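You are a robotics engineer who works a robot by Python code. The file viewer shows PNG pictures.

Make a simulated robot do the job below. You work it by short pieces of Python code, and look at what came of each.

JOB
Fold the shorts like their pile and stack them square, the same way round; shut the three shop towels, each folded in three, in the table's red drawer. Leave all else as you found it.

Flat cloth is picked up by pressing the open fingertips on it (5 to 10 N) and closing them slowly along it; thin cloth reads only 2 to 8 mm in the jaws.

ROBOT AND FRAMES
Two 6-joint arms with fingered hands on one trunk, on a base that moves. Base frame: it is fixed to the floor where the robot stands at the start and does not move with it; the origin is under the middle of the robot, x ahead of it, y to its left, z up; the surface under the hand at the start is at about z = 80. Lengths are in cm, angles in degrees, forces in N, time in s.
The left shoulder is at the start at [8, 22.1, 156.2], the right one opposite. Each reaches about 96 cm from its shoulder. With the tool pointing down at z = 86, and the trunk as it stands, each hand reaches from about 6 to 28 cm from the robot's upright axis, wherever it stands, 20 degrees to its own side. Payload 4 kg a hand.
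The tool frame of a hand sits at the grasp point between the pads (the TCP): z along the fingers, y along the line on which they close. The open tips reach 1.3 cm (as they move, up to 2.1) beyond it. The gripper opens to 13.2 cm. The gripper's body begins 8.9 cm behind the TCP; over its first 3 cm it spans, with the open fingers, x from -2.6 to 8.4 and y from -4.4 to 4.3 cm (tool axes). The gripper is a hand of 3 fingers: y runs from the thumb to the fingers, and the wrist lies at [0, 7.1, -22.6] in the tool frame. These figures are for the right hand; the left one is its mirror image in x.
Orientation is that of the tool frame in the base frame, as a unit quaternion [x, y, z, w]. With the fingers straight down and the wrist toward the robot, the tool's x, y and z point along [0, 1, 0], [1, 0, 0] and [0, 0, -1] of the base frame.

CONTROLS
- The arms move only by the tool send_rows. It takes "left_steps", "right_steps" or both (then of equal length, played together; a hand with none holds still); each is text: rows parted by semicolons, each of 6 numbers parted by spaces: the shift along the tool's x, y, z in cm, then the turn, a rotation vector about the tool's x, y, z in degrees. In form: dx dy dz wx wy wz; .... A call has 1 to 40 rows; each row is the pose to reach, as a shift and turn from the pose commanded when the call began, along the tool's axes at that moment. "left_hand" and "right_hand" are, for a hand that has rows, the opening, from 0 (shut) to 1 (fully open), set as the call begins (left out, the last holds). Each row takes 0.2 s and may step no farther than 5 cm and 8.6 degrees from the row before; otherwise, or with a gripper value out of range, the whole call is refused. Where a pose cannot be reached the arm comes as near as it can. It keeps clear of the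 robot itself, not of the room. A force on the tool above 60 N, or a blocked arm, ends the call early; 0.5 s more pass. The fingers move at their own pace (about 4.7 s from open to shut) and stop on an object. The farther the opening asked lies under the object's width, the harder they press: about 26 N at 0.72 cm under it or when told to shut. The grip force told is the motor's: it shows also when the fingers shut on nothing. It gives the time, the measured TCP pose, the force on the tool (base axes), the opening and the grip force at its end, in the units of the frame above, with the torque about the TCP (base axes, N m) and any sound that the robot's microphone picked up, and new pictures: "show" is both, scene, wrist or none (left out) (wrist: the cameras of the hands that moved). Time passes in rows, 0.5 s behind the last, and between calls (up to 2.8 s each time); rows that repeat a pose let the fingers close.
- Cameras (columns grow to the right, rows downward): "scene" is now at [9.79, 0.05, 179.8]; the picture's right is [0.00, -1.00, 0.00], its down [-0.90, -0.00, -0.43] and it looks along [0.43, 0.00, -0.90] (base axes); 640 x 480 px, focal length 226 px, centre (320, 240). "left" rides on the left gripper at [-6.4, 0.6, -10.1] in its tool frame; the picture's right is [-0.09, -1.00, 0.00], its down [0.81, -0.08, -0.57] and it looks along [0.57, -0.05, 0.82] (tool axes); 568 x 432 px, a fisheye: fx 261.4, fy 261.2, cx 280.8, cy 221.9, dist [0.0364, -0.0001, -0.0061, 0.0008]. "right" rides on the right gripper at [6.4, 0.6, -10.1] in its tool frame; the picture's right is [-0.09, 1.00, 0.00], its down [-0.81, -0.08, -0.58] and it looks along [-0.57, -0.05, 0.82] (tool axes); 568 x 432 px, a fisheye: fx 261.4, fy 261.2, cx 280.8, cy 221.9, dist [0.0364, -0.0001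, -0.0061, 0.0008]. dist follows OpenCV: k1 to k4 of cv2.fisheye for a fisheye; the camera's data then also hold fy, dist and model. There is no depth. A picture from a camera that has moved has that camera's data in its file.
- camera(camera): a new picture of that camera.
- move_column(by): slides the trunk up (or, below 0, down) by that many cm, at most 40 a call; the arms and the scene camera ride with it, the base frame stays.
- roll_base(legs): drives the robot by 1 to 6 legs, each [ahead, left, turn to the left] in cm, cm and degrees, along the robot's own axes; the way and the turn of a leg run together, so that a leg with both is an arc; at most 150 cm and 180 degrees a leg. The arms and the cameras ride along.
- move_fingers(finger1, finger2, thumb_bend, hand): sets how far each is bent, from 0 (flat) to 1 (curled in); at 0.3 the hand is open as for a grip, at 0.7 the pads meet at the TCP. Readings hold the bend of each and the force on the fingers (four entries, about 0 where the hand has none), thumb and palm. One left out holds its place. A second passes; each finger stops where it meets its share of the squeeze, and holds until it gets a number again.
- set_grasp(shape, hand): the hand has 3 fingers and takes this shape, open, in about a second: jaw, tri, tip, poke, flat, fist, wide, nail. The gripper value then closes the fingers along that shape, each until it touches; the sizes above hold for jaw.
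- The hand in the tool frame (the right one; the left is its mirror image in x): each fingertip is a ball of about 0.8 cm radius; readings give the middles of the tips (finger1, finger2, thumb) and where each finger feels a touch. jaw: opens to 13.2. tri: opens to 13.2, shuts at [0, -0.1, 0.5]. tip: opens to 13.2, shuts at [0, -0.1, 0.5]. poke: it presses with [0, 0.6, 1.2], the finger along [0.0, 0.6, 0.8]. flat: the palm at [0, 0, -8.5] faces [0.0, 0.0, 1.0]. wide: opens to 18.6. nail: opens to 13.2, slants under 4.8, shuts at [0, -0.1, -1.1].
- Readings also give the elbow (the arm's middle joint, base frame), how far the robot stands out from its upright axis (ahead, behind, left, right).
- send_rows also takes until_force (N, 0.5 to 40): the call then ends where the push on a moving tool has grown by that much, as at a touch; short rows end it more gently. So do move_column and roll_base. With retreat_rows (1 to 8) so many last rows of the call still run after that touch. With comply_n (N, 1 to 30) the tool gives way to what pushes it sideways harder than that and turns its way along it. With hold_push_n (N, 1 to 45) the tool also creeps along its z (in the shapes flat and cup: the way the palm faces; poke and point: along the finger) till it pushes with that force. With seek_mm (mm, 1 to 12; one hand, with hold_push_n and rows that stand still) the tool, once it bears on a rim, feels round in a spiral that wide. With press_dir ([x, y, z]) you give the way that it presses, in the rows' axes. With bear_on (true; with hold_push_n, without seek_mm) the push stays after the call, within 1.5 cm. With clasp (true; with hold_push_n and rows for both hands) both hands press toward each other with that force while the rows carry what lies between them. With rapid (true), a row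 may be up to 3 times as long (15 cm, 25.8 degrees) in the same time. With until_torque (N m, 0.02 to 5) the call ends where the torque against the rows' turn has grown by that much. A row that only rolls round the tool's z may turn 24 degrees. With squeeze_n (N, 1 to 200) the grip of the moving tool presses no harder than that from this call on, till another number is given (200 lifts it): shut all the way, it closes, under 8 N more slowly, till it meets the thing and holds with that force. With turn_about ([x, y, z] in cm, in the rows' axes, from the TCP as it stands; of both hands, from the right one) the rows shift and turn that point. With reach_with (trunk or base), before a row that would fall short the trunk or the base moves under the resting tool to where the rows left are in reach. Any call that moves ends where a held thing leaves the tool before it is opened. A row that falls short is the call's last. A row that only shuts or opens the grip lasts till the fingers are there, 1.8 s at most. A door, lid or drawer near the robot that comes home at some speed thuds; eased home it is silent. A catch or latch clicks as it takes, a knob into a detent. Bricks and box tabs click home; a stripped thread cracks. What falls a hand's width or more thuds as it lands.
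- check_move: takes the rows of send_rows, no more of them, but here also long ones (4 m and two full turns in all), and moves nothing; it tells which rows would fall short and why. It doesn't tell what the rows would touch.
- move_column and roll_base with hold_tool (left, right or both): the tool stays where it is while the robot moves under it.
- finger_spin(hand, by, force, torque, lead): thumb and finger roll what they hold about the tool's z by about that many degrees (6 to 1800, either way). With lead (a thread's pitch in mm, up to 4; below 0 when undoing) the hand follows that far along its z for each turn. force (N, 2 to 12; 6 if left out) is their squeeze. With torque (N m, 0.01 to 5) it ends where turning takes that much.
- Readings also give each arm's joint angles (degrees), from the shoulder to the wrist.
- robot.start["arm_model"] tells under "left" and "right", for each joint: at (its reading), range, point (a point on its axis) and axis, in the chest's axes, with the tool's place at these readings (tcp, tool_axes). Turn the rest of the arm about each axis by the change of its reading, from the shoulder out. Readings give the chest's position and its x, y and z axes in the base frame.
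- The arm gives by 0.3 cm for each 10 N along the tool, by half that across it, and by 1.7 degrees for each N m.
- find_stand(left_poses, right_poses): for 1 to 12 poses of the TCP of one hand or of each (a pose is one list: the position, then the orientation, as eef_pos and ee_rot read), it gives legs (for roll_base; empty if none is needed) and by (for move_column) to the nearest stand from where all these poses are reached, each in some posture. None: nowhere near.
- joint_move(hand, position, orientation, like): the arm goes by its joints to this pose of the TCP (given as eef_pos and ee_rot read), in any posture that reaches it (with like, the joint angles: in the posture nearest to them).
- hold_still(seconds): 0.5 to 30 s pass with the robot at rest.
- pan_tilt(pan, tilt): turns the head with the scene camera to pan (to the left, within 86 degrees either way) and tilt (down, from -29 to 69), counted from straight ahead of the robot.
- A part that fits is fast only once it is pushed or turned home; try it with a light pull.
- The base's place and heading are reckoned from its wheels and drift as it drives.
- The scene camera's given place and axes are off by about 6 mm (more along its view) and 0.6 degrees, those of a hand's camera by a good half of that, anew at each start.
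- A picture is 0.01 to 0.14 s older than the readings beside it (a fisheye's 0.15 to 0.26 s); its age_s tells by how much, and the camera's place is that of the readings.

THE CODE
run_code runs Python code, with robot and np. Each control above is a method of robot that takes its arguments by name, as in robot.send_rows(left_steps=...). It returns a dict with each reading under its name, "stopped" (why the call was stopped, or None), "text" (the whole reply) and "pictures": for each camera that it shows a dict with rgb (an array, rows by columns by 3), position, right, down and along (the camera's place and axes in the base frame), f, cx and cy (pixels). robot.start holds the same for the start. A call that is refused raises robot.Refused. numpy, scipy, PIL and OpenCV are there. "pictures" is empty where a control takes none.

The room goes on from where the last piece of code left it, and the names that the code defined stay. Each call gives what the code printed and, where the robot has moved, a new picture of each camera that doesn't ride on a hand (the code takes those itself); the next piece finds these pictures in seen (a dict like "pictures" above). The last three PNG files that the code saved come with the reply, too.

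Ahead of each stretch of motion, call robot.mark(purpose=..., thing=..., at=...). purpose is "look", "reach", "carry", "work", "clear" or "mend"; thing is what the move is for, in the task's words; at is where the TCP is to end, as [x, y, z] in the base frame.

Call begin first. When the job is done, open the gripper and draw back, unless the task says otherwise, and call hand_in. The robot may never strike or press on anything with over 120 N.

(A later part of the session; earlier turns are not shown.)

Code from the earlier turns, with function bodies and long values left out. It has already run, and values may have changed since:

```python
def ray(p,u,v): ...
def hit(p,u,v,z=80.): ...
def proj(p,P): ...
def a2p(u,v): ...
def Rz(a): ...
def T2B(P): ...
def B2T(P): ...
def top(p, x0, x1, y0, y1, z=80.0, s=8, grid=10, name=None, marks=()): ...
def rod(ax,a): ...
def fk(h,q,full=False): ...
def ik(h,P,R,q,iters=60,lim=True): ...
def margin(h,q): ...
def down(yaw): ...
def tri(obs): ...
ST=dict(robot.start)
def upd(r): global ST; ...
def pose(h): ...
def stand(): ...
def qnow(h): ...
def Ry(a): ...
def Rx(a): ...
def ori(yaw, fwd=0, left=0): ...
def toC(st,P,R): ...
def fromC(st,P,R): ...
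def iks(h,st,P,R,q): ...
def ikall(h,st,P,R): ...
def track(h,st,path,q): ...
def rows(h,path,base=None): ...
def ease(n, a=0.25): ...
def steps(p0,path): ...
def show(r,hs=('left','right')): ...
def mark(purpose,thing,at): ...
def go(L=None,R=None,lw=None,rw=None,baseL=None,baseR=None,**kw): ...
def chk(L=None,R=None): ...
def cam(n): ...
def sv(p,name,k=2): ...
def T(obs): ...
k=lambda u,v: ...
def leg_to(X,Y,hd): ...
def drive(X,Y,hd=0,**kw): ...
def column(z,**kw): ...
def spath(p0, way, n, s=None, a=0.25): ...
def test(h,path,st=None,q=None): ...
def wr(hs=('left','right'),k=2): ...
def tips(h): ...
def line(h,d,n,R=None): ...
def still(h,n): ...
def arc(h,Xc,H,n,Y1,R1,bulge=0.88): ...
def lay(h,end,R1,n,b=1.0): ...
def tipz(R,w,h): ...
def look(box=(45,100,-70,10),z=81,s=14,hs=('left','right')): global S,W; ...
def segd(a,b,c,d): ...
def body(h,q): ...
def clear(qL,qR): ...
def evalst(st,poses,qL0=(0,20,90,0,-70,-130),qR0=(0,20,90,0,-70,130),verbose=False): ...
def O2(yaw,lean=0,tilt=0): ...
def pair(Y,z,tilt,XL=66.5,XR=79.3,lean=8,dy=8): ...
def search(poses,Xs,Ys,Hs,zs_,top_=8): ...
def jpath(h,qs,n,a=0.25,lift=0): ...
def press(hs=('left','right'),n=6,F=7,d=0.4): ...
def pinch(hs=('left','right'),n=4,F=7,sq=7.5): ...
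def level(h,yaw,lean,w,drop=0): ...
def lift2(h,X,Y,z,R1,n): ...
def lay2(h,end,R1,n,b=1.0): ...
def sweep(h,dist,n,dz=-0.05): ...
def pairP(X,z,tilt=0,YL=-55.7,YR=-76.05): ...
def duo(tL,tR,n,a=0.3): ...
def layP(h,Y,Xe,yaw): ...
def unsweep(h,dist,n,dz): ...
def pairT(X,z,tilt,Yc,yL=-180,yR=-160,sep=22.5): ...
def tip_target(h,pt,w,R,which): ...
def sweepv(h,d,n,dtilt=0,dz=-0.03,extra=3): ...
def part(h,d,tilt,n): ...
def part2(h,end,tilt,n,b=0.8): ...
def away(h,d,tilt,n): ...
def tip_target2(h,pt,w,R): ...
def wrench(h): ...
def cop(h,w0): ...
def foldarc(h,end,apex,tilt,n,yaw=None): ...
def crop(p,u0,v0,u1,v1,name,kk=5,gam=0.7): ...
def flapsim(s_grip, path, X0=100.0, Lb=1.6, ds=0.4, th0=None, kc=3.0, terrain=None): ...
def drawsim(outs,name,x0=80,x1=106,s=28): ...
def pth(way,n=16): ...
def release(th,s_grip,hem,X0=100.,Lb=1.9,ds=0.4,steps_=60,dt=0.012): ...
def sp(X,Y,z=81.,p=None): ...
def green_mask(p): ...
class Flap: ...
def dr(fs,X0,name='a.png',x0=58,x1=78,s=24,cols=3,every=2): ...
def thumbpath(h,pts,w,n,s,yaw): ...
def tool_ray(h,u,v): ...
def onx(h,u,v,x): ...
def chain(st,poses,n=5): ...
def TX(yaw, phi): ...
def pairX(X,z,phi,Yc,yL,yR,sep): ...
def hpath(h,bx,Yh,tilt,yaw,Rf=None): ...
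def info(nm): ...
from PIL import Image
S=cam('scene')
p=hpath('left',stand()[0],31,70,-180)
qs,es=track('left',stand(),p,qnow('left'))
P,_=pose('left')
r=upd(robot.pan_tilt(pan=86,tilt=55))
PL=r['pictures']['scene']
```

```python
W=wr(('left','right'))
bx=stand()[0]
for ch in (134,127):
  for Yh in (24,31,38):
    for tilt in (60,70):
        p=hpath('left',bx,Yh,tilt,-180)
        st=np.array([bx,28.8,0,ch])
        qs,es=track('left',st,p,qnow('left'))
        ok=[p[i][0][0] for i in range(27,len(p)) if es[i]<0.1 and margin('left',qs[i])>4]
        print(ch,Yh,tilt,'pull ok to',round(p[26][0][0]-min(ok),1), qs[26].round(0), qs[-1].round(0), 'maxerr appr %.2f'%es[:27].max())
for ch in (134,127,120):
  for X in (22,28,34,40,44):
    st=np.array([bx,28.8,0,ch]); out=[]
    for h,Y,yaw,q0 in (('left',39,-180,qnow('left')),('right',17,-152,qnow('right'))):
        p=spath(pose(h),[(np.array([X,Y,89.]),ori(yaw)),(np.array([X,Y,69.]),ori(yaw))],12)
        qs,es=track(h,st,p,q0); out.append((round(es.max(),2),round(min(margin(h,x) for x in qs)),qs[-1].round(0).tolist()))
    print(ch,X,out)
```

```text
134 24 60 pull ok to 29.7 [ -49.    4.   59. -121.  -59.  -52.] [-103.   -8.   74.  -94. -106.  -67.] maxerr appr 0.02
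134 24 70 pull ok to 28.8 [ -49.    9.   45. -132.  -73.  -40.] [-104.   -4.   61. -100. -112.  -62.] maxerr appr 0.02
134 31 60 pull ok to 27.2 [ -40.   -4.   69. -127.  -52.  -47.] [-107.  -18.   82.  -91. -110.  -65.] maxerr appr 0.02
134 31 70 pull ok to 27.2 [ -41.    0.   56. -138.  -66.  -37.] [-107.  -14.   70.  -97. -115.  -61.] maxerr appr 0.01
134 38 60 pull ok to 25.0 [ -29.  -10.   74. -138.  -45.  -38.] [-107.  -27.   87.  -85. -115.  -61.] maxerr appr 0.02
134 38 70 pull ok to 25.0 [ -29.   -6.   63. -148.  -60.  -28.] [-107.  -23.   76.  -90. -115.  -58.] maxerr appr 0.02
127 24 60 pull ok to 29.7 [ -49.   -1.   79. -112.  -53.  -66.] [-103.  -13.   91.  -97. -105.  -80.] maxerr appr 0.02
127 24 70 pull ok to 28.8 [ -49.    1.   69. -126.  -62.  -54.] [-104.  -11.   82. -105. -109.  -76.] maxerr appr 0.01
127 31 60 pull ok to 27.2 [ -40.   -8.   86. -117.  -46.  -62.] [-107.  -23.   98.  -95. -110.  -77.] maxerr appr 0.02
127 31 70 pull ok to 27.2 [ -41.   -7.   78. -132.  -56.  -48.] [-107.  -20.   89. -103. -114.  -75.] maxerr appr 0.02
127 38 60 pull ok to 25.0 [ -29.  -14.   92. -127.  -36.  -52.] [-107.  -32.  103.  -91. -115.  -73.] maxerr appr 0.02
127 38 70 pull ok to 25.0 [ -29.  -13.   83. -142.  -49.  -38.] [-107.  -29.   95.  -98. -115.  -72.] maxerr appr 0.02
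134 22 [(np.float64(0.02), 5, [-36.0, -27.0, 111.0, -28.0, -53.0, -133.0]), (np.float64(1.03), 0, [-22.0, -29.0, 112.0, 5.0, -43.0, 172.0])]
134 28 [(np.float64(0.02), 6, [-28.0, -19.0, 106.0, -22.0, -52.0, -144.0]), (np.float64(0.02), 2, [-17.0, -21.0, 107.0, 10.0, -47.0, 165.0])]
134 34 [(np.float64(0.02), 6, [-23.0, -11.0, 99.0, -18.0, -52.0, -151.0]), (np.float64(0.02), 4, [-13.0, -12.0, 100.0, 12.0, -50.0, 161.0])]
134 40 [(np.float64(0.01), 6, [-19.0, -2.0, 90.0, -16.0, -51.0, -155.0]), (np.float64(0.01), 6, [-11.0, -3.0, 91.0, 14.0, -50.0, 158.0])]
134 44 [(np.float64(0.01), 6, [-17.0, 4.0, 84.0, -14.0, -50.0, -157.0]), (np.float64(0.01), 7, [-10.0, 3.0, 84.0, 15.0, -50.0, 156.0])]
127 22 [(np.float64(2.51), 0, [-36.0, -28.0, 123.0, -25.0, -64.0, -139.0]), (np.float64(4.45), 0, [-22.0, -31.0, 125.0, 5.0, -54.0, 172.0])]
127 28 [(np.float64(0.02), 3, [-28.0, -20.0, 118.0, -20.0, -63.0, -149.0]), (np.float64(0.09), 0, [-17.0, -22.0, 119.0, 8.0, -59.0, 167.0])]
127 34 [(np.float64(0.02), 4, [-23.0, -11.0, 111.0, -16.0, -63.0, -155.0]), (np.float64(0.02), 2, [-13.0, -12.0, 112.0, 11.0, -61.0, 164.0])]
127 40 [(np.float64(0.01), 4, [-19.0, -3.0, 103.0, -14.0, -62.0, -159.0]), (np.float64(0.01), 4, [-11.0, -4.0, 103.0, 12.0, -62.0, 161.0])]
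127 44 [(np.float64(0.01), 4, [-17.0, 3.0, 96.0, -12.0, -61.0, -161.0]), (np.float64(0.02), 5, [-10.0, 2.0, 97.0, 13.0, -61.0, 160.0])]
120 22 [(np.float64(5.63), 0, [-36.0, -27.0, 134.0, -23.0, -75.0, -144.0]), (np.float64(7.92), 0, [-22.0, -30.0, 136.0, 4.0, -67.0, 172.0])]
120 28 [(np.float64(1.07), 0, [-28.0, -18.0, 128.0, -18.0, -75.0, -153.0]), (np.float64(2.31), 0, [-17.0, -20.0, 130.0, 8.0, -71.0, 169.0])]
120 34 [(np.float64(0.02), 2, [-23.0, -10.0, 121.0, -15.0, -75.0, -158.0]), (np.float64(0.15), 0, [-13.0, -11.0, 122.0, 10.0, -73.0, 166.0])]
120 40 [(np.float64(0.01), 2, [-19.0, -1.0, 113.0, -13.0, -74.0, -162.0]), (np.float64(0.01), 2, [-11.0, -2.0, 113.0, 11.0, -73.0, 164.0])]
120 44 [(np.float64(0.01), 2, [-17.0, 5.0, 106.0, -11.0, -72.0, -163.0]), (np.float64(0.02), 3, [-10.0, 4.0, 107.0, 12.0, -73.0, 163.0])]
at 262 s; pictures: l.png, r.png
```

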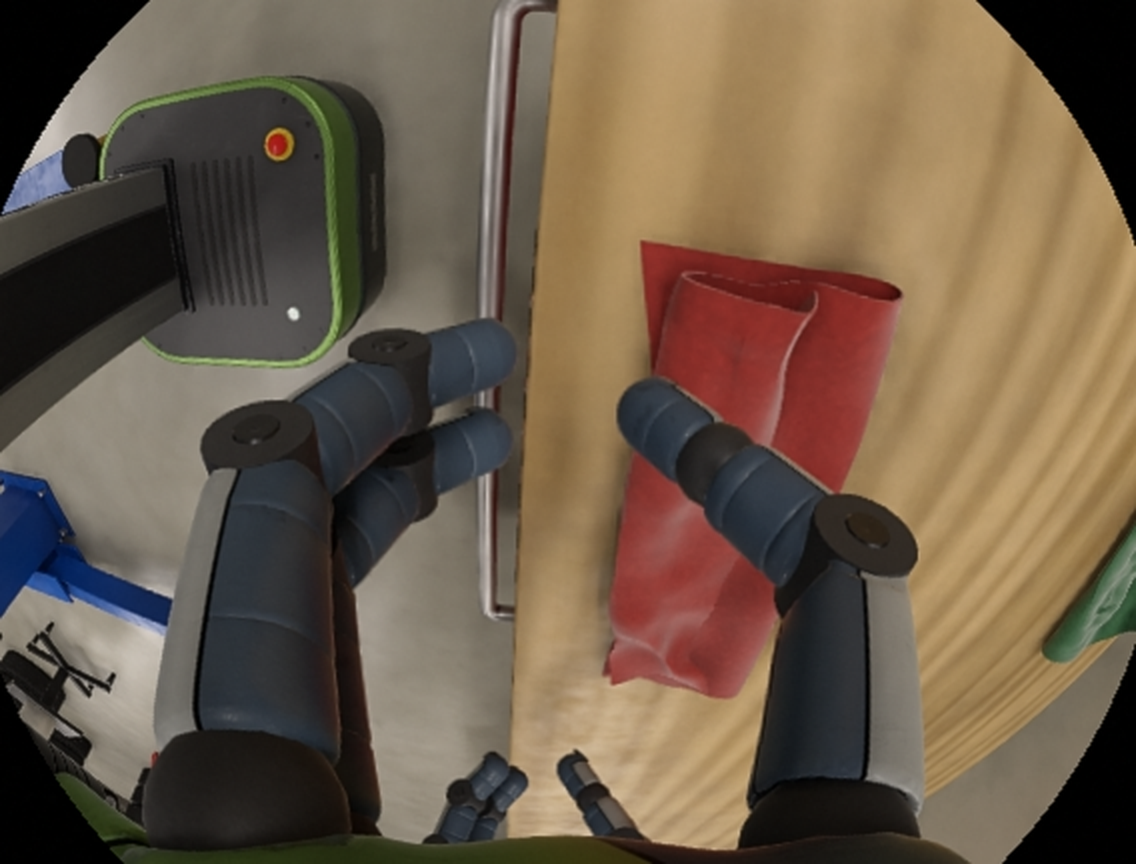

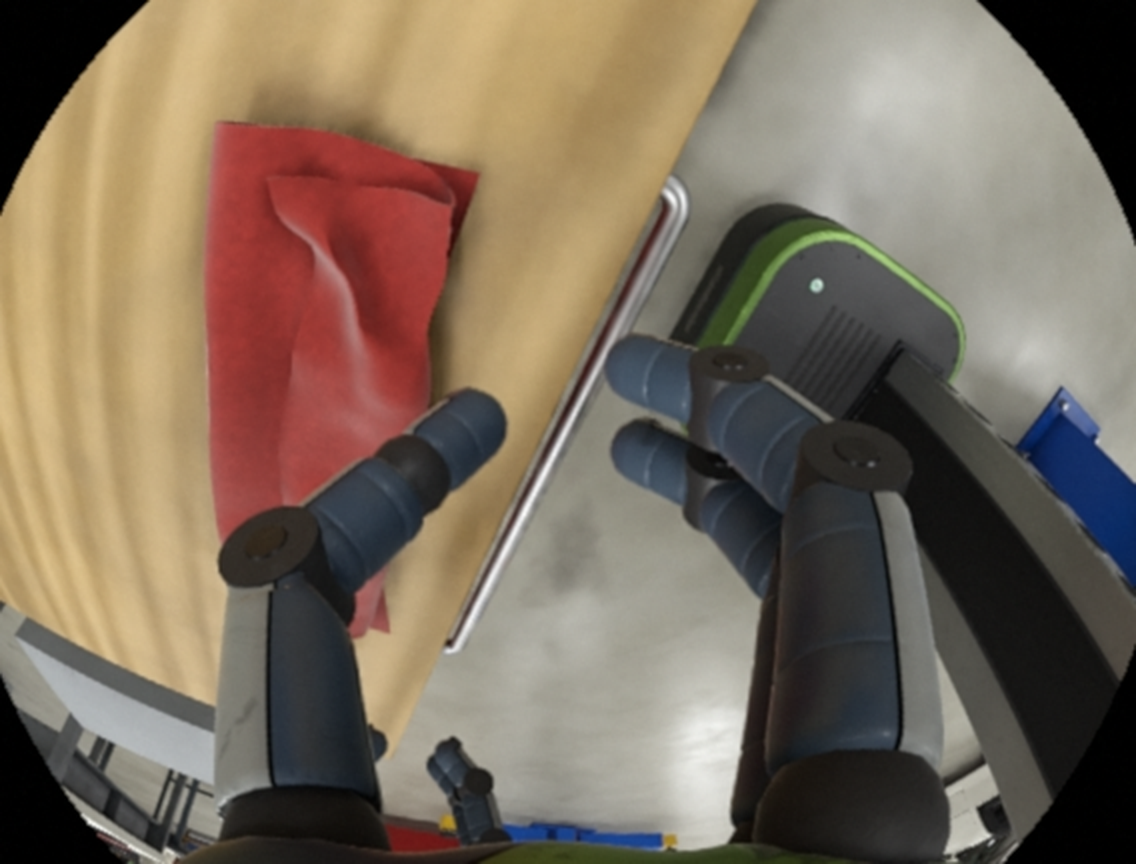

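```python
top(W['left'],-110,60,-120,100,z=10,s=5,grid=10,name='a.png')
top(W['right'],-110,60,-120,100,z=10,s=5,grid=10,name='b.png')
for nm,u,v in (('pad',82,160),('arm2 a',165,612),('arm2 b',80,580),('post',50,480)):
    for z in (0,10,20): print(nm,z,B2T(hit(W['left'],*k(u,v),z)).round(0),end=' ')
    print()
# handle: right-end corner and left-end corner in both hand cameras
print(T([(W['left'],*k(492,612)),(W['right'],*k(681,195))]))
print(T([(W['left'],*k(505,12)),(W['right'],*k(453,648))]))
for z in (73,74,75):
    print(z,[B2T(hit(W['left'],*k(u,v),z)).round(1) for u,v in ((498,100),(491,280),(487,540))],[B2T(hit(W['right'],*k(u,v),z)).round(1) for u,v in ((645,275),(555,445),(490,575))])
print('edge',[B2T(hit(W['left'],*k(u,v),80.2)).round(1) for u,v in ((556,20),(540,200),(513,700))],[B2T(hit(W['right'],*k(u,v),80.2)).round(1) for u,v in ((745,20),(580,340),(420,700))])
```

```text
pad 0 [-66.  45.   0.] pad 10 [-54.  45.  10.] pad 20 [-43.  45.  20.] 
arm2 a 0 [-105. -126.    0.] arm2 a 10 [ -89. -109.   10.] arm2 a 20 [-74. -91.  20.] 
arm2 b 0 [-156. -120.    0.] arm2 b 10 [-136. -103.   10.] arm2 b 20 [-115.  -87.   20.] 
post 0 [-133.  -59.    0.] post 10 [-115.  -48.   10.] post 20 [-97. -38.  20.] 
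(array([44.4, 11.4, 74.4]), np.float64(1.0))
(array([44.2, 50.2, 74.6]), np.float64(2.7))
73 [array([43.8, 46.2, 73. ]), array([43.9, 37. , 73. ]), array([44. , 18.2, 73. ])] [array([43.7, 16. , 73. ]), array([44. , 27.8, 73. ]), array([44. , 41.1, 73. ])]
74 [array([43.9, 46.1, 74. ]), array([44.1, 37.4, 74. ]), array([44.1, 19.2, 74. ])] [array([44. , 15.8, 74. ]), array([44.2, 27.1, 74. ]), array([44.2, 39.9, 74. ])]
75 [array([44.1, 46.1, 75. ]), array([44.2, 37.7, 75. ]), array([44.2, 20.3, 75. ])] [array([44.3, 15.6, 75. ]), array([44.5, 26.5, 75. ]), array([44.5, 38.8, 75. ])]
edge [array([46.4, 48.9, 80.2]), array([46.4, 42.5, 80.2]), array([46.7,  8.1, 80.2])] [array([46.6,  4.4, 80.2]), array([46.9, 17.9, 80.2]), array([46.5, 50.3, 80.2])]
at 262 s; pictures: a.png, b.png
```

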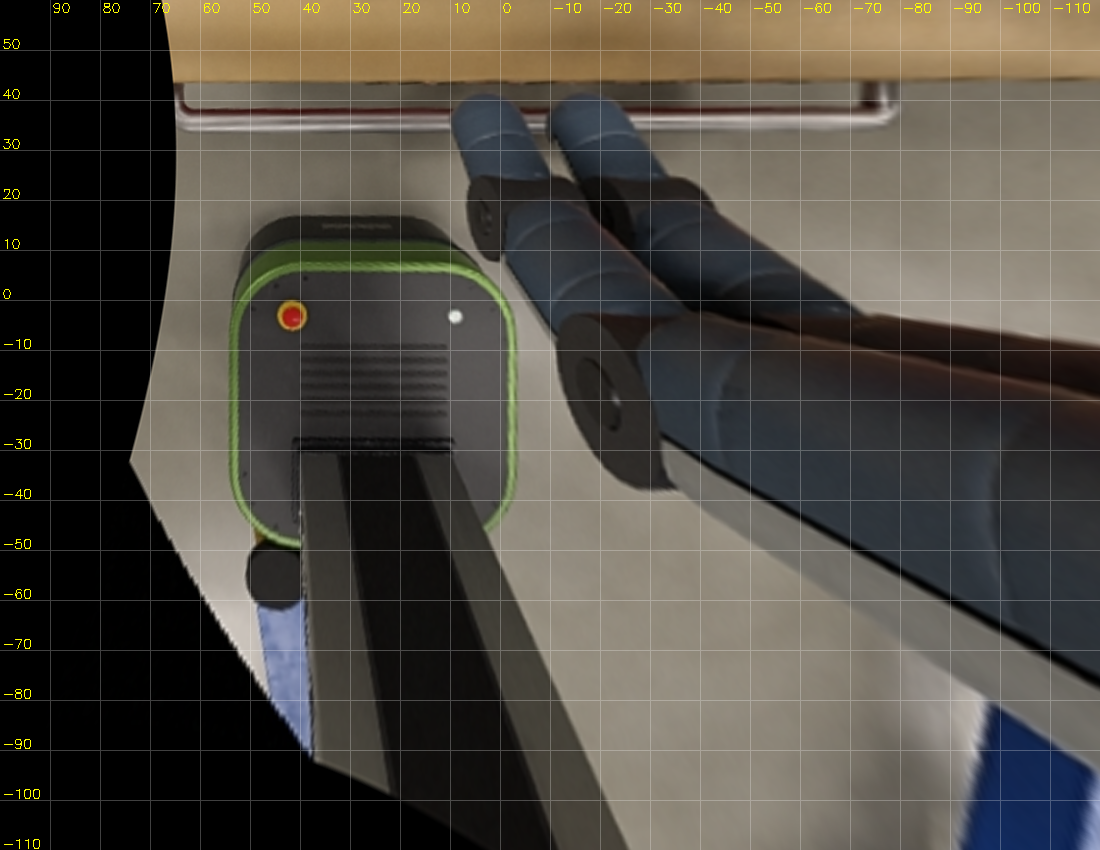

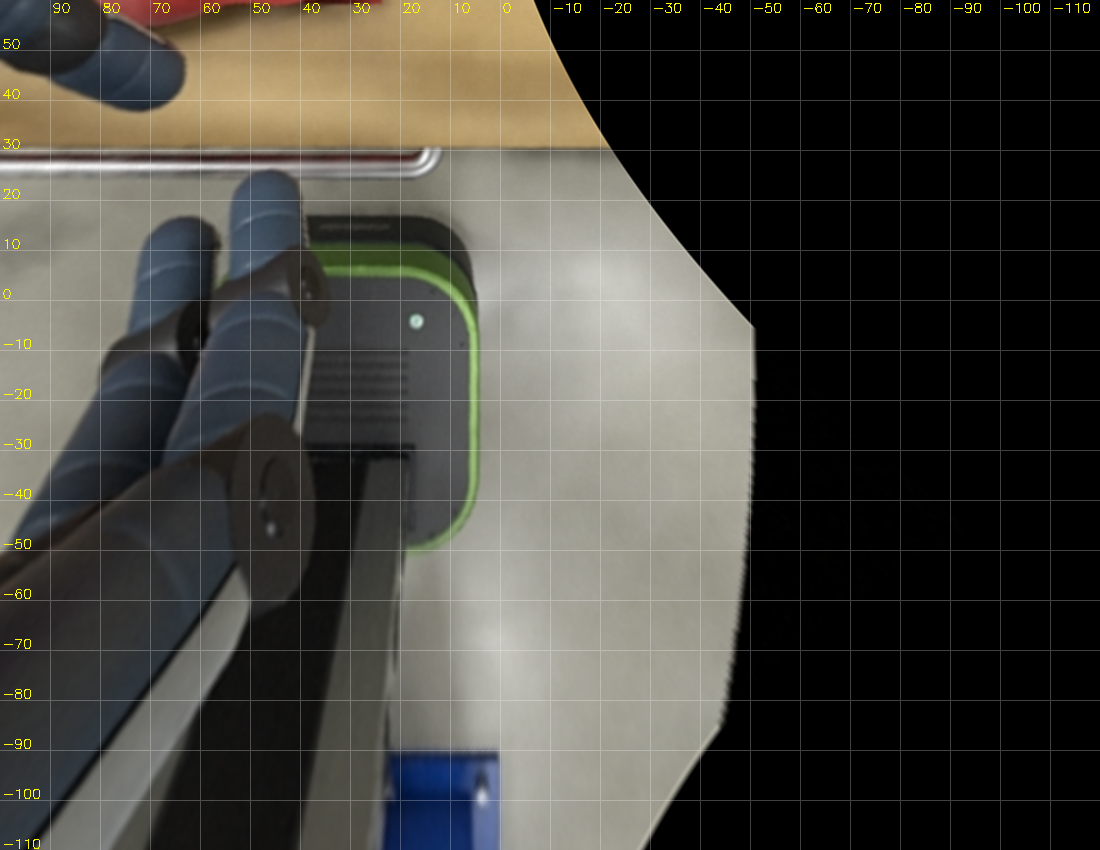

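```python
Rg=TX(-180,68); ax=Rg[:,2]
G=np.array([44.25,28,74.3])+ax*1.3
mark('reach','red drawer handle',G)
upd(robot.pan_tilt(pan=0,tilt=64))
p=spath(pose('left'),[(G-ax*7.5+[-1,0,1.5],Rg),(G-ax*4.5,Rg)],20)
test('left',p); chk(L=p)
qs,es=track('left',stand(),p,qnow('left'))
print(min(clear(q,qnow('right')) for q in qs))
if es.max()<0.2:
    go(L=p,lw=3.6)
    look(box=(30,70,0,65),z=74)
```

```text
left err 0.02 margin 6 |j5|min 50 dq 12 end [ -50.   -4.   67. -127.  -66.  -48.] steps [2.  5.2]
every row is in reach
11.428001984604244
t 268.5 stopped None
  left [41.31 27.99 75.51] z [ 0.93 -0.   -0.38] yaw 180 F [ 0.5  0.5 -4.9] w 3.65 g 0.1 q [ -50.   -4.   67. -127.  -66.  -48.]
  stand [-9.300e+00  2.880e+01 -1.000e-01  1.341e+02]
LOG 62
at 268 s; pictures: scene, l.png, r.png, a.png
```

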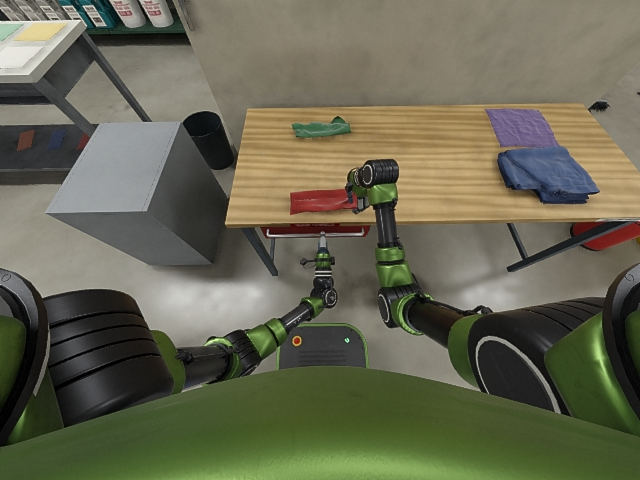

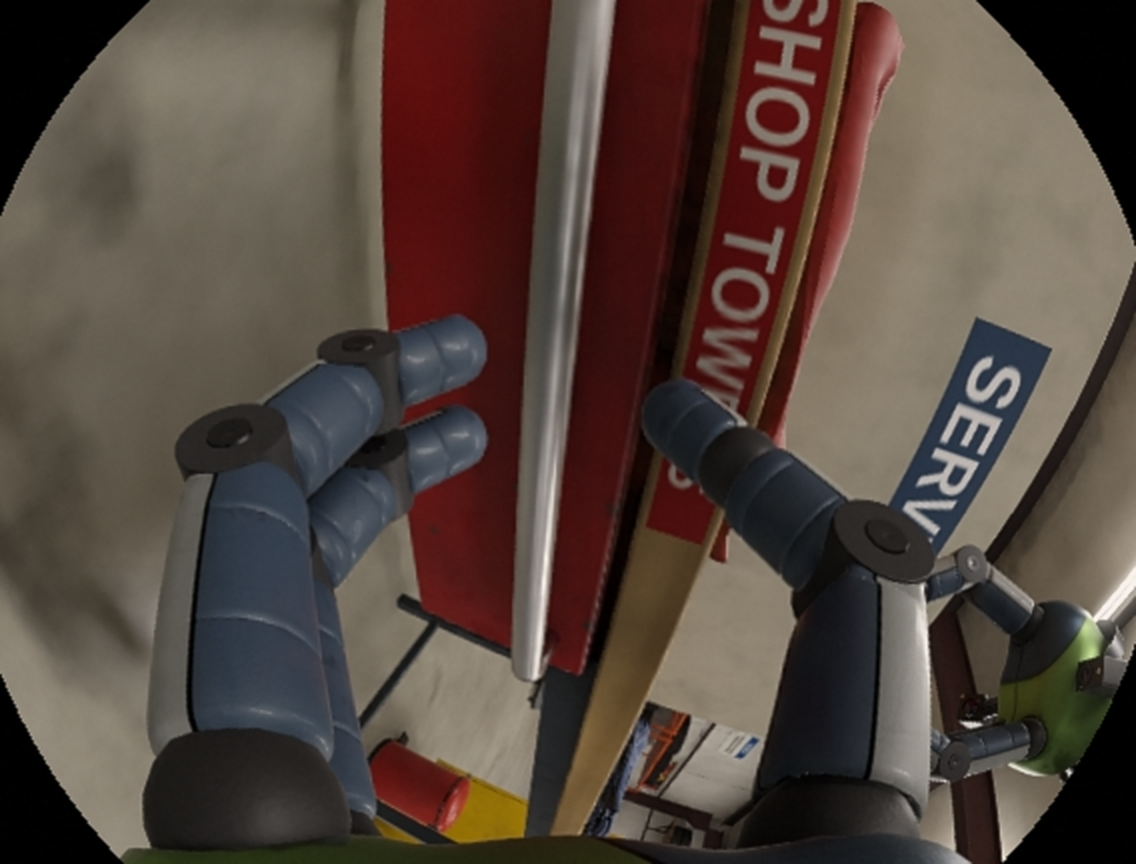

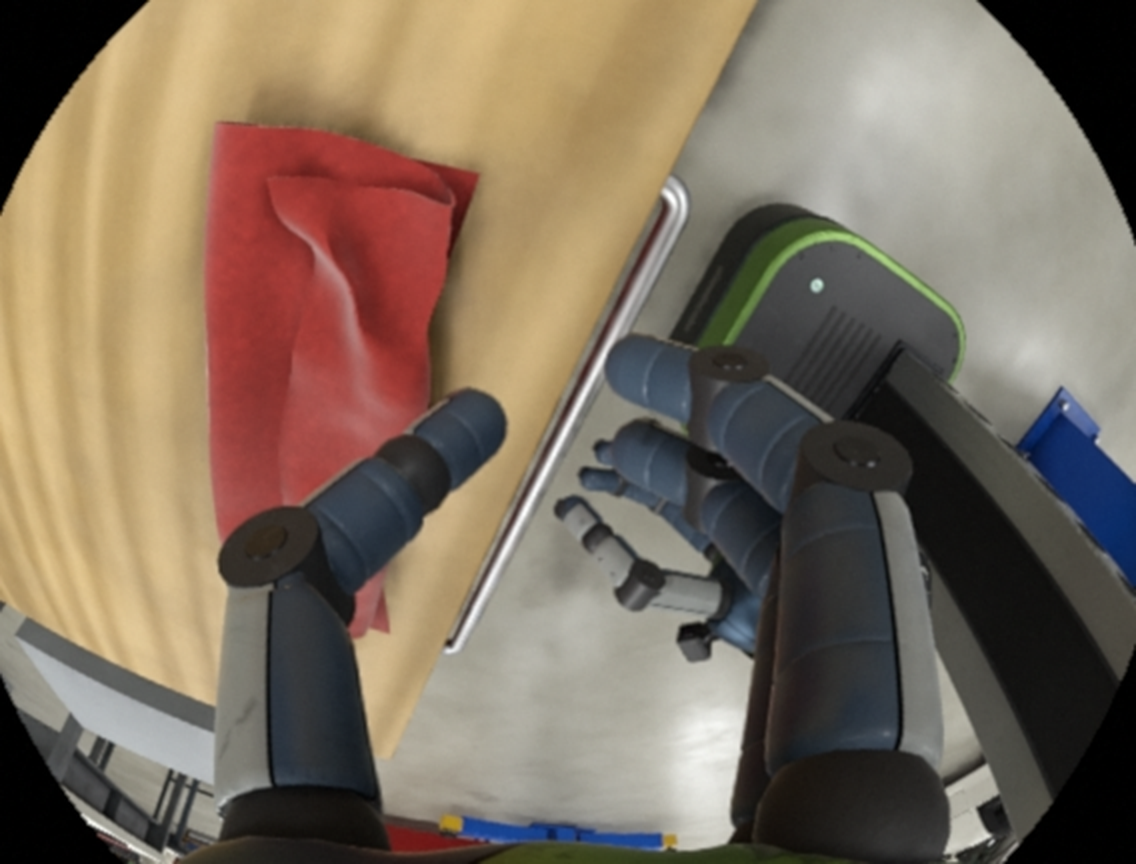

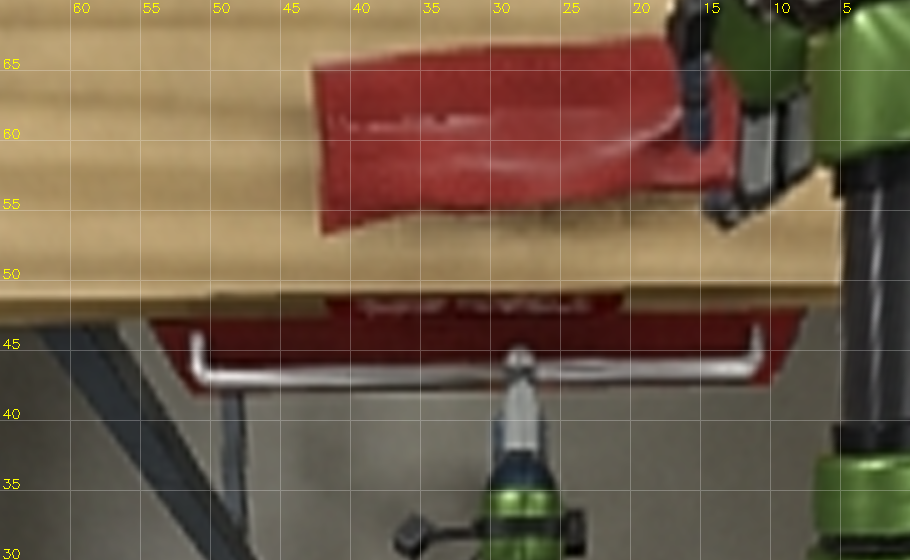

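```python
def hitX(p,u,v,X):
    d=B2T(ray(p,*k(u,v))); o=B2T(np.array(p['position'])); return (o+d*(X-o[0])/d[0]).round(2)
pl=W['left']
print('bar',[hitX(pl,u,v,44.2) for u,v in ((583,10),(562,200),(548,380),(535,550))])
print('bar edges',hitX(pl,526,350,44.2),hitX(pl,576,350,44.2))
print('edge bottom',[hitX(pl,u,v,46.45) for u,v in ((735,20),(700,220),(675,360),(620,580))])
print('edge top',[hitX(pl,u,v,46.45) for u,v in ((857,20),(815,220),(770,380),(690,600))])
print('face top',[hitX(pl,u,v,48.3) for u,v in ((705,20),(675,220),(650,360),(600,600))])
print('face bottom',[hitX(pl,u,v,48.3) for u,v in ((384,20),(383,220),(410,540))])
print(tips('left'))
```

```text
bar [array([44.2 , 37.21, 73.97]), array([44.2 , 32.45, 73.91]), array([44.2 , 27.3 , 73.96]), array([44.2, 20.2, 74. ])]
bar edges [44.2  28.07 73.21] [44.2  28.45 74.71]
edge bottom [array([46.45, 37.8 , 77.17]), array([46.45, 32.23, 77.1 ]), array([46.45, 27.9 , 77.18]), array([46.45, 17.64, 77.07])]
edge top [array([46.45, 38.47, 80.19]), array([46.45, 32.98, 80.13]), array([46.45, 28.11, 80.12]), array([46.45, 17.84, 80.13])]
face top [array([48.3 , 38.08, 76.12]), array([48.3 , 31.78, 76.12]), array([48.3 , 26.83, 76.12]), array([48.3 , 13.57, 76.13])]
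face bottom [array([48.3 , 38.18, 64.68]), array([48.3 , 30.24, 64.71]), array([48.3 , 12.37, 64.62])]
[[40.88 29.22 72.93]
 [40.81 26.76 72.85]
 [42.7  27.95 77.94]]
at 268 s; pictures: none, as the robot has not moved
```

```python
G=np.array([44.2,28,73.96])+ax*1.1
yv=Rg[:,1]
p=spath(pose('left'),[(G-ax*2.2+yv*0.45,Rg),(G+yv*0.35,Rg)],8)
r=go(L=p,until_force=8)
if r['stopped'] is None:
    p=spath(pose('left'),[(G,Rg)],3)+[(G,Rg)]*5
    go(L=p,lw=0,squeeze_n=200)
W=wr(('left',))
print({kk:v for kk,v in ST.items() if kk.startswith('left') and ('touch' in kk or 'finger' in kk)})
```

```text
t 271.2 stopped stopped in row 8 (left hand): the force on the tool changed by as much as was asked; the commanded pose now lies on the row's line, as far along as the tool got
  left [44.46 27.95 73.33] z [ 0.93  0.   -0.37] yaw -180 F [-2.9  0.7 -5.1] w 3.6 g 0.0 q [ -46.    2.   56. -132.  -67.  -42.]
  stand [-9.300e+00  2.880e+01 -1.000e-01  1.341e+02]
{'left_finger forces': [0.0, 0.0, 0.1, 0.0, 3.2, 0.1], 'left_fingertips': [[-1.22, 2.56, 0.57], [1.24, 2.65, 0.54], [0.0, -2.6, 0.38]], 'left_touch': [None, None, [0.08, -2.77, 1.32]]}
at 271 s; pictures: scene, l.png
```

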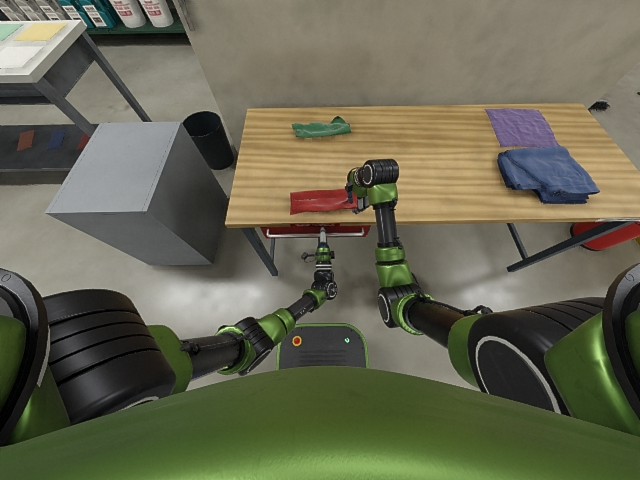

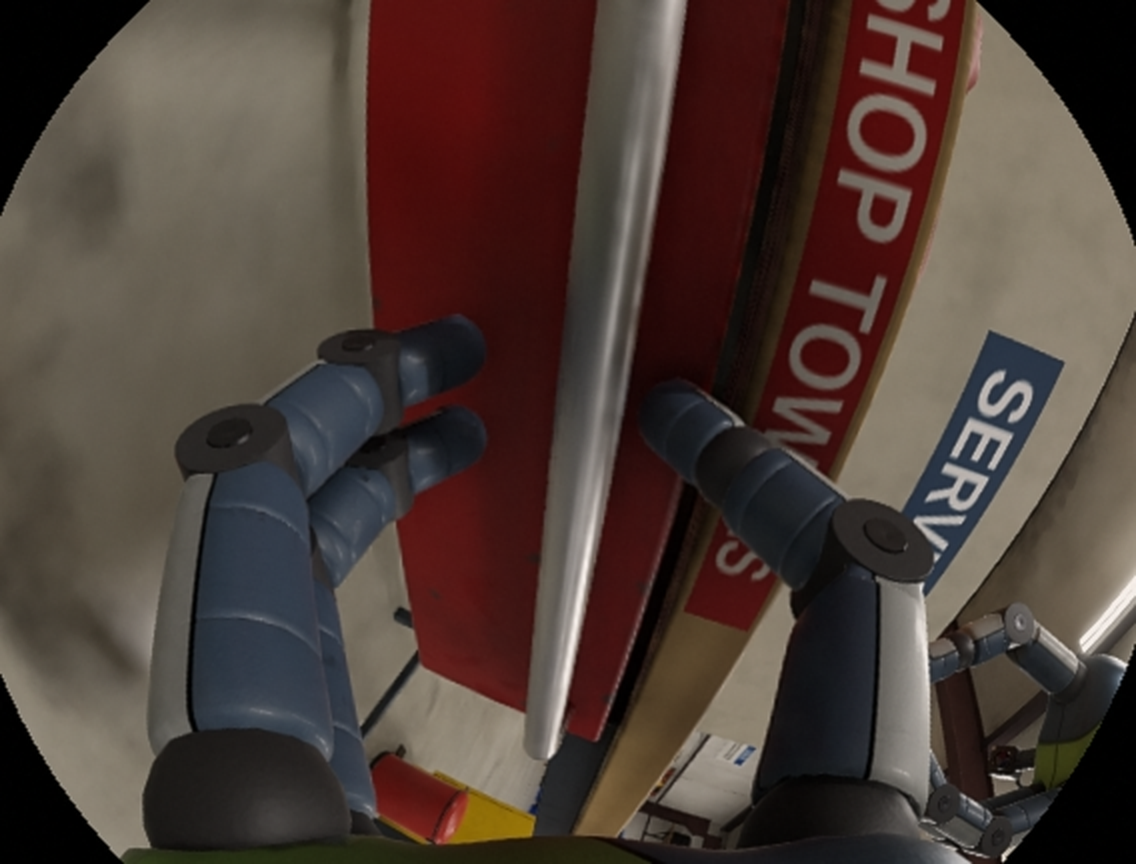

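```python
G=np.array([44.2,28,73.96])+ax*0.65
P0,R0=pose('left')
p=[(P0+[-0.1,0,0],Rg),(P0+[-0.1,0,0.05],Rg)]+spath((P0+[-0.1,0,0.05],Rg),[(G,Rg)],4)+[(G,Rg)]*3
go(L=p,lw=0,squeeze_n=200)
W=wr(('left',))
print({kk:v for kk,v in ST.items() if kk.startswith('left') and ('touch' in kk or 'finger' in kk)})
```

```text
t 273.6 stopped None
  left [45.32 28.02 73.69] z [ 0.93 -0.01 -0.38] yaw -179 F [10.5  0.5 -4.8] w 0.03 g 25.9 q [ -45.    2.   57. -133.  -66.  -41.]
  stand [-9.100e+00  2.880e+01 -1.000e-01  1.341e+02]
{'left_finger forces': [8.8, 8.4, 0.1, 0.0, 18.7, 0.0], 'left_fingertips': [[-1.19, 0.18, 0.27], [1.13, 0.3, 0.32], [0.02, -0.47, 0.07]], 'left_touch': [[-0.85, 0.29, -0.24], [0.92, 0.25, -0.3], [0.05, -0.16, -0.41]]}
at 274 s; pictures: scene, l.png
```

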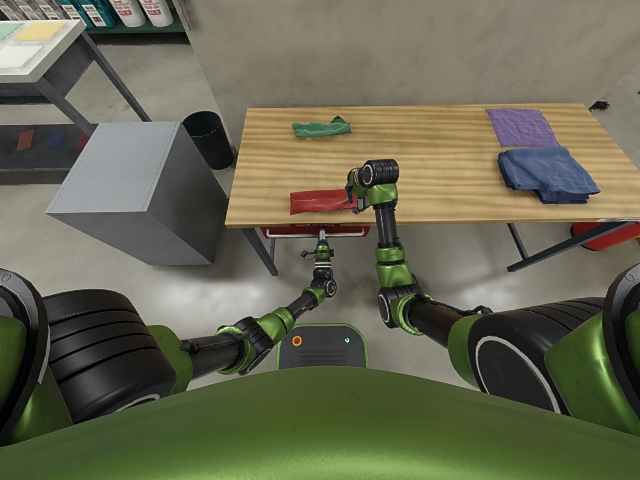

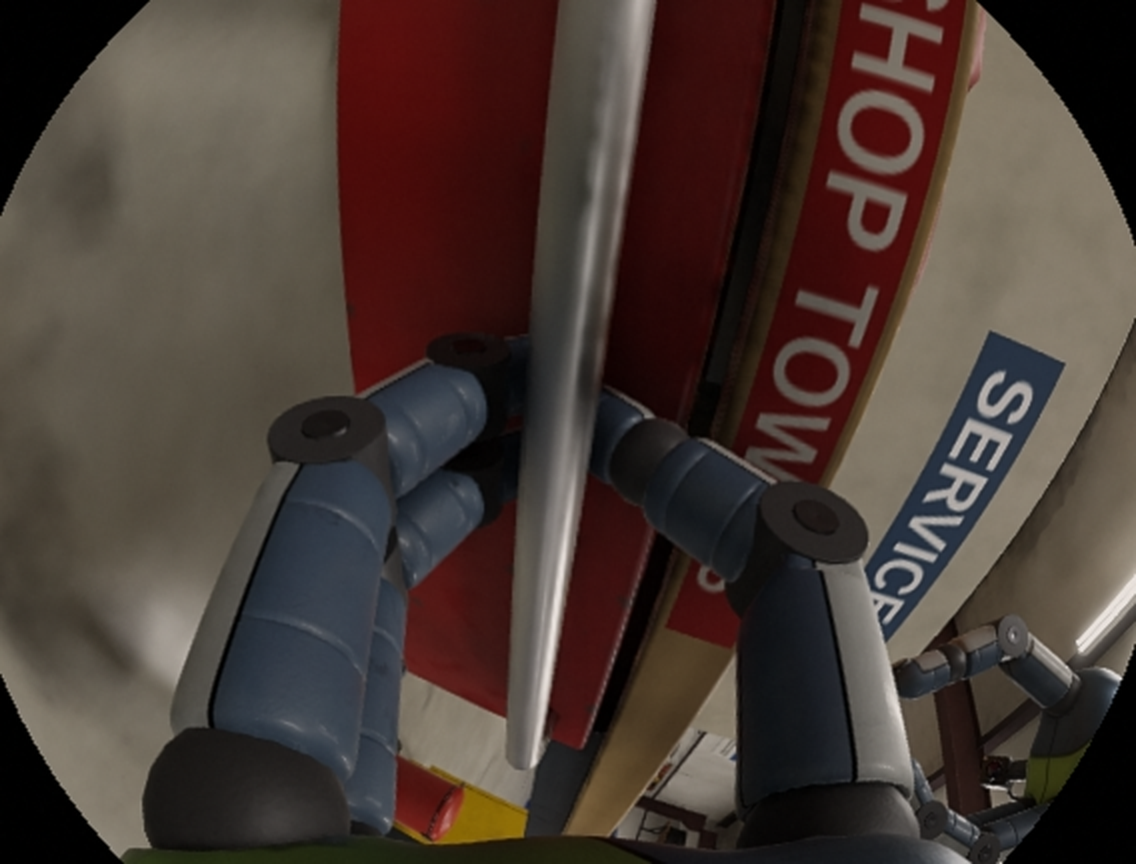

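```python
P0,R0=pose('left')
p=spath((P0,R0),[(P0+[-28.3,0,0],R0)],26,a=0.3)
test('left',p); chk(L=p)
mark('work','red drawer',p[-1][0])
r=go(L=p,comply_n=8)
print([x for x in r['text'].split('\n') if 'sound' in x or 'heard' in x or 'click' in x])
look(box=(5,70,0,65),z=66,s=14)
Image.fromarray(S['rgb']).resize((1280,960),Image.LANCZOS).save('a.png')
```

```text
left err 0.02 margin 4 |j5|min 66 dq 4 end [-103.  -12.   70.  -99. -110.  -62.] steps [1.6 0. ]
every row is in reach
t 279.1 stopped None
  left [17.13 27.97 73.6 ] z [ 0.93 -0.   -0.38] yaw -179 F [16.  -2.3 -2.2] w 0.0 g 26.1 q [-103.  -12.   70. -100. -110.  -62.]
  stand [-9.100e+00  2.880e+01 -1.000e-01  1.341e+02]
[]
LOG 63
at 279 s; pictures: scene, l.png, r.png, a.png
```

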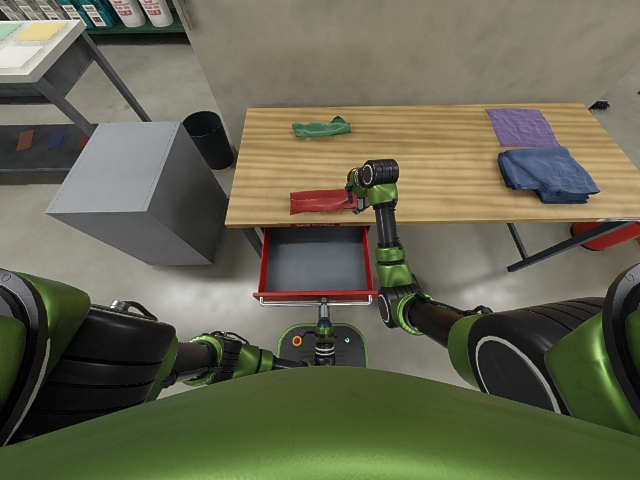

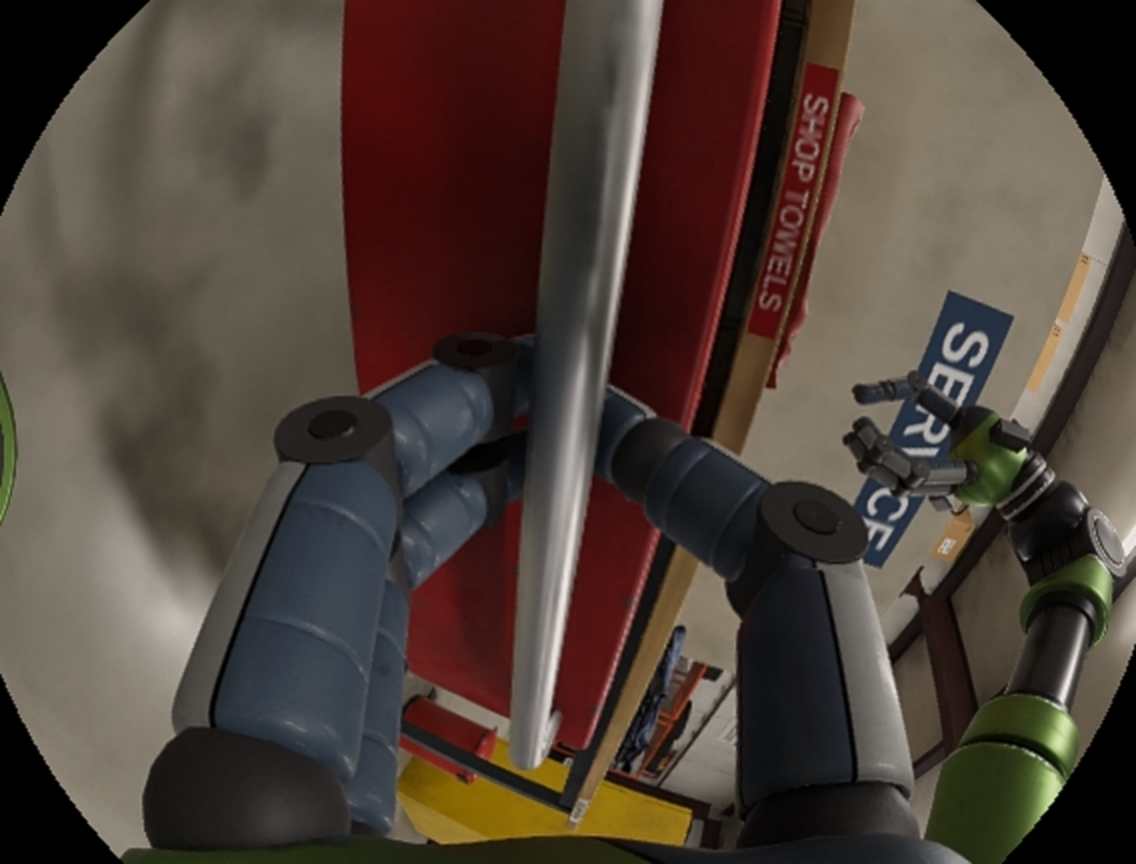

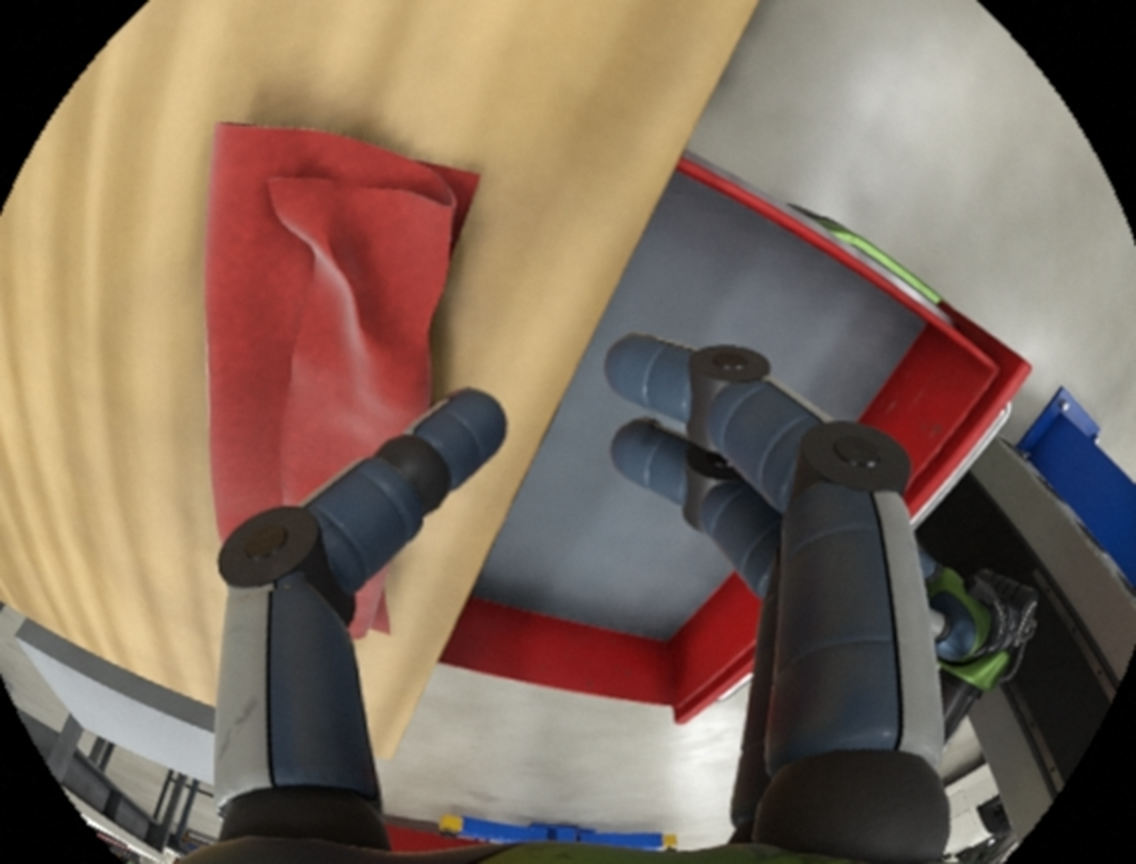

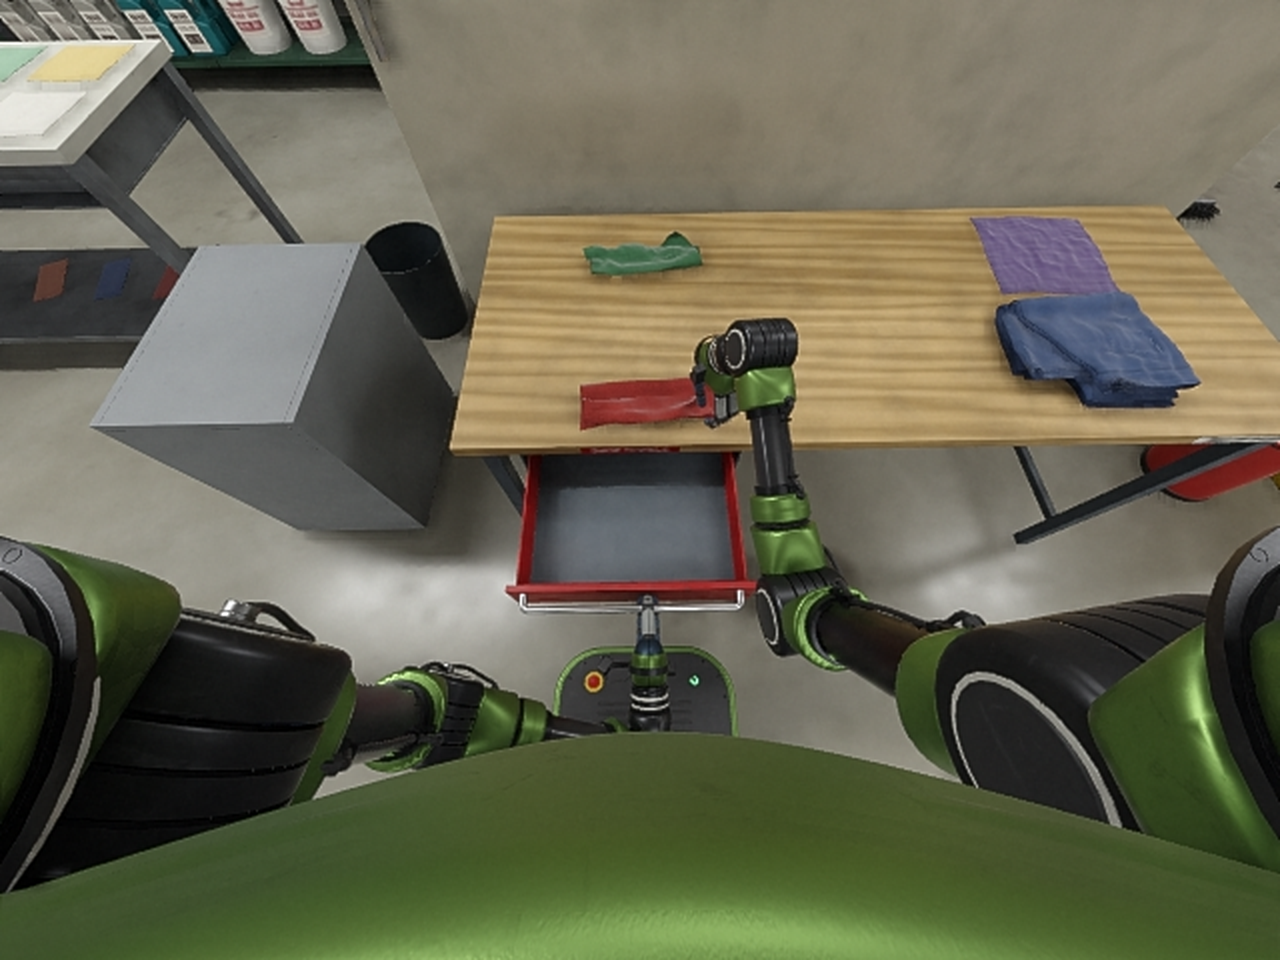

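```python
pr=W['right']
crop(S,490,430,790,630,'a.png',kk=7)
print('floor front-left',T([(pr,*k(670,638)),(S,*k(531,581))]))
print('rim front-left',T([(pr,*k(676,706)),(S,*k(521,585))]))
print('rim front-right',T([(pr,*k(994,366)),(S,*k(741,583))]))
print('panel right',T([(pr,*k(1031,368)),(S,*k(757,585))]))
for z in (65.5,66.5,67.5,68.5):
    print(z,[B2T(hit(pr,*k(u,v),z)).round(1) for u,v in ((670,638),(480,598),(922,326),(740,572))],[B2T(hit(S,*k(u,v),z)).round(1) for u,v in ((531,581),(542,470),(725,470),(733,579))])
for z in (74,75,76):
    print(z,[B2T(hit(pr,*k(u,v),z)).round(1) for u,v in ((676,706),(445,660),(994,366),(680,170))],[B2T(hit(S,*k(u,v),z)).round(1) for u,v in ((521,585),(533,460),(733,460),(741,583))])
```

```text
floor front-left (array([21.5, 50.5, 67.8]), np.float64(0.7))
rim front-left (array([20. , 51.5, 74.7]), np.float64(4.4))
rim front-right (array([19.7, 10. , 74.1]), np.float64(0.6))
panel right (array([18.9,  8.1, 76.3]), np.float64(1.7))
65.5 [array([19.3, 53.2, 65.5]), array([41.9, 53.8, 65.5]), array([19.5, 10.9, 65.5]), array([18.5, 40.4, 65.5])] [array([22.2, 51.2, 65.5]), array([47.7, 51.4, 65.5]), array([47.7,  9.4, 65.5]), array([22.6,  9.8, 65.5])]
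66.5 [array([20.3, 51.9, 66.5]), array([42.2, 52.5, 66.5]), array([20.4, 10.9, 66.5]), array([19.4, 39.5, 66.5])] [array([21.9, 51. , 66.5]), array([47.2, 51.1, 66.5]), array([47.2,  9.6, 66.5]), array([22.3, 10. , 66.5])]
67.5 [array([21.2, 50.7, 67.5]), array([42.5, 51.2, 67.5]), array([21.4, 10.9, 67.5]), array([20.4, 38.6, 67.5])] [array([21.7, 50.7, 67.5]), array([46.7, 50.9, 67.5]), array([46.7,  9.8, 67.5]), array([22.1, 10.2, 67.5])]
68.5 [array([22.2, 49.4, 68.5]), array([42.7, 49.9, 68.5]), array([22.3, 10.9, 68.5]), array([21.4, 37.7, 68.5])] [array([21.5, 50.5, 68.5]), array([46.2, 50.6, 68.5]), array([46.1, 10. , 68.5]), array([21.8, 10.4, 68.5])]
74 [array([19.4, 54.1, 74. ]), array([44.6, 53.4, 74. ]), array([19.6,  9.9, 74. ]), array([44.9, 10.3, 74. ])] [array([19.4, 50.9, 74. ]), array([45.7, 51.4, 74. ]), array([45.7,  9.3, 74. ]), array([19.8, 10.1, 74. ])]
75 [array([20.7, 52.3, 75. ]), array([44.8, 51.7, 75. ]), array([20.8,  9.9, 75. ]), array([45.1, 10.3, 75. ])] [array([19.2, 50.7, 75. ]), array([45.2, 51.1, 75. ]), array([45.1,  9.5, 75. ]), array([19.5, 10.4, 75. ])]
76 [array([21.9, 50.6, 76. ]), array([45.1, 50. , 76. ]), array([22.1, 10. , 76. ]), array([45.4, 10.3, 76. ])] [array([19. , 50.4, 76. ]), array([44.6, 50.9, 76. ]), array([44.6,  9.8, 76. ]), array([19.3, 10.6, 76. ])]
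at 279 s; pictures: a.png
```

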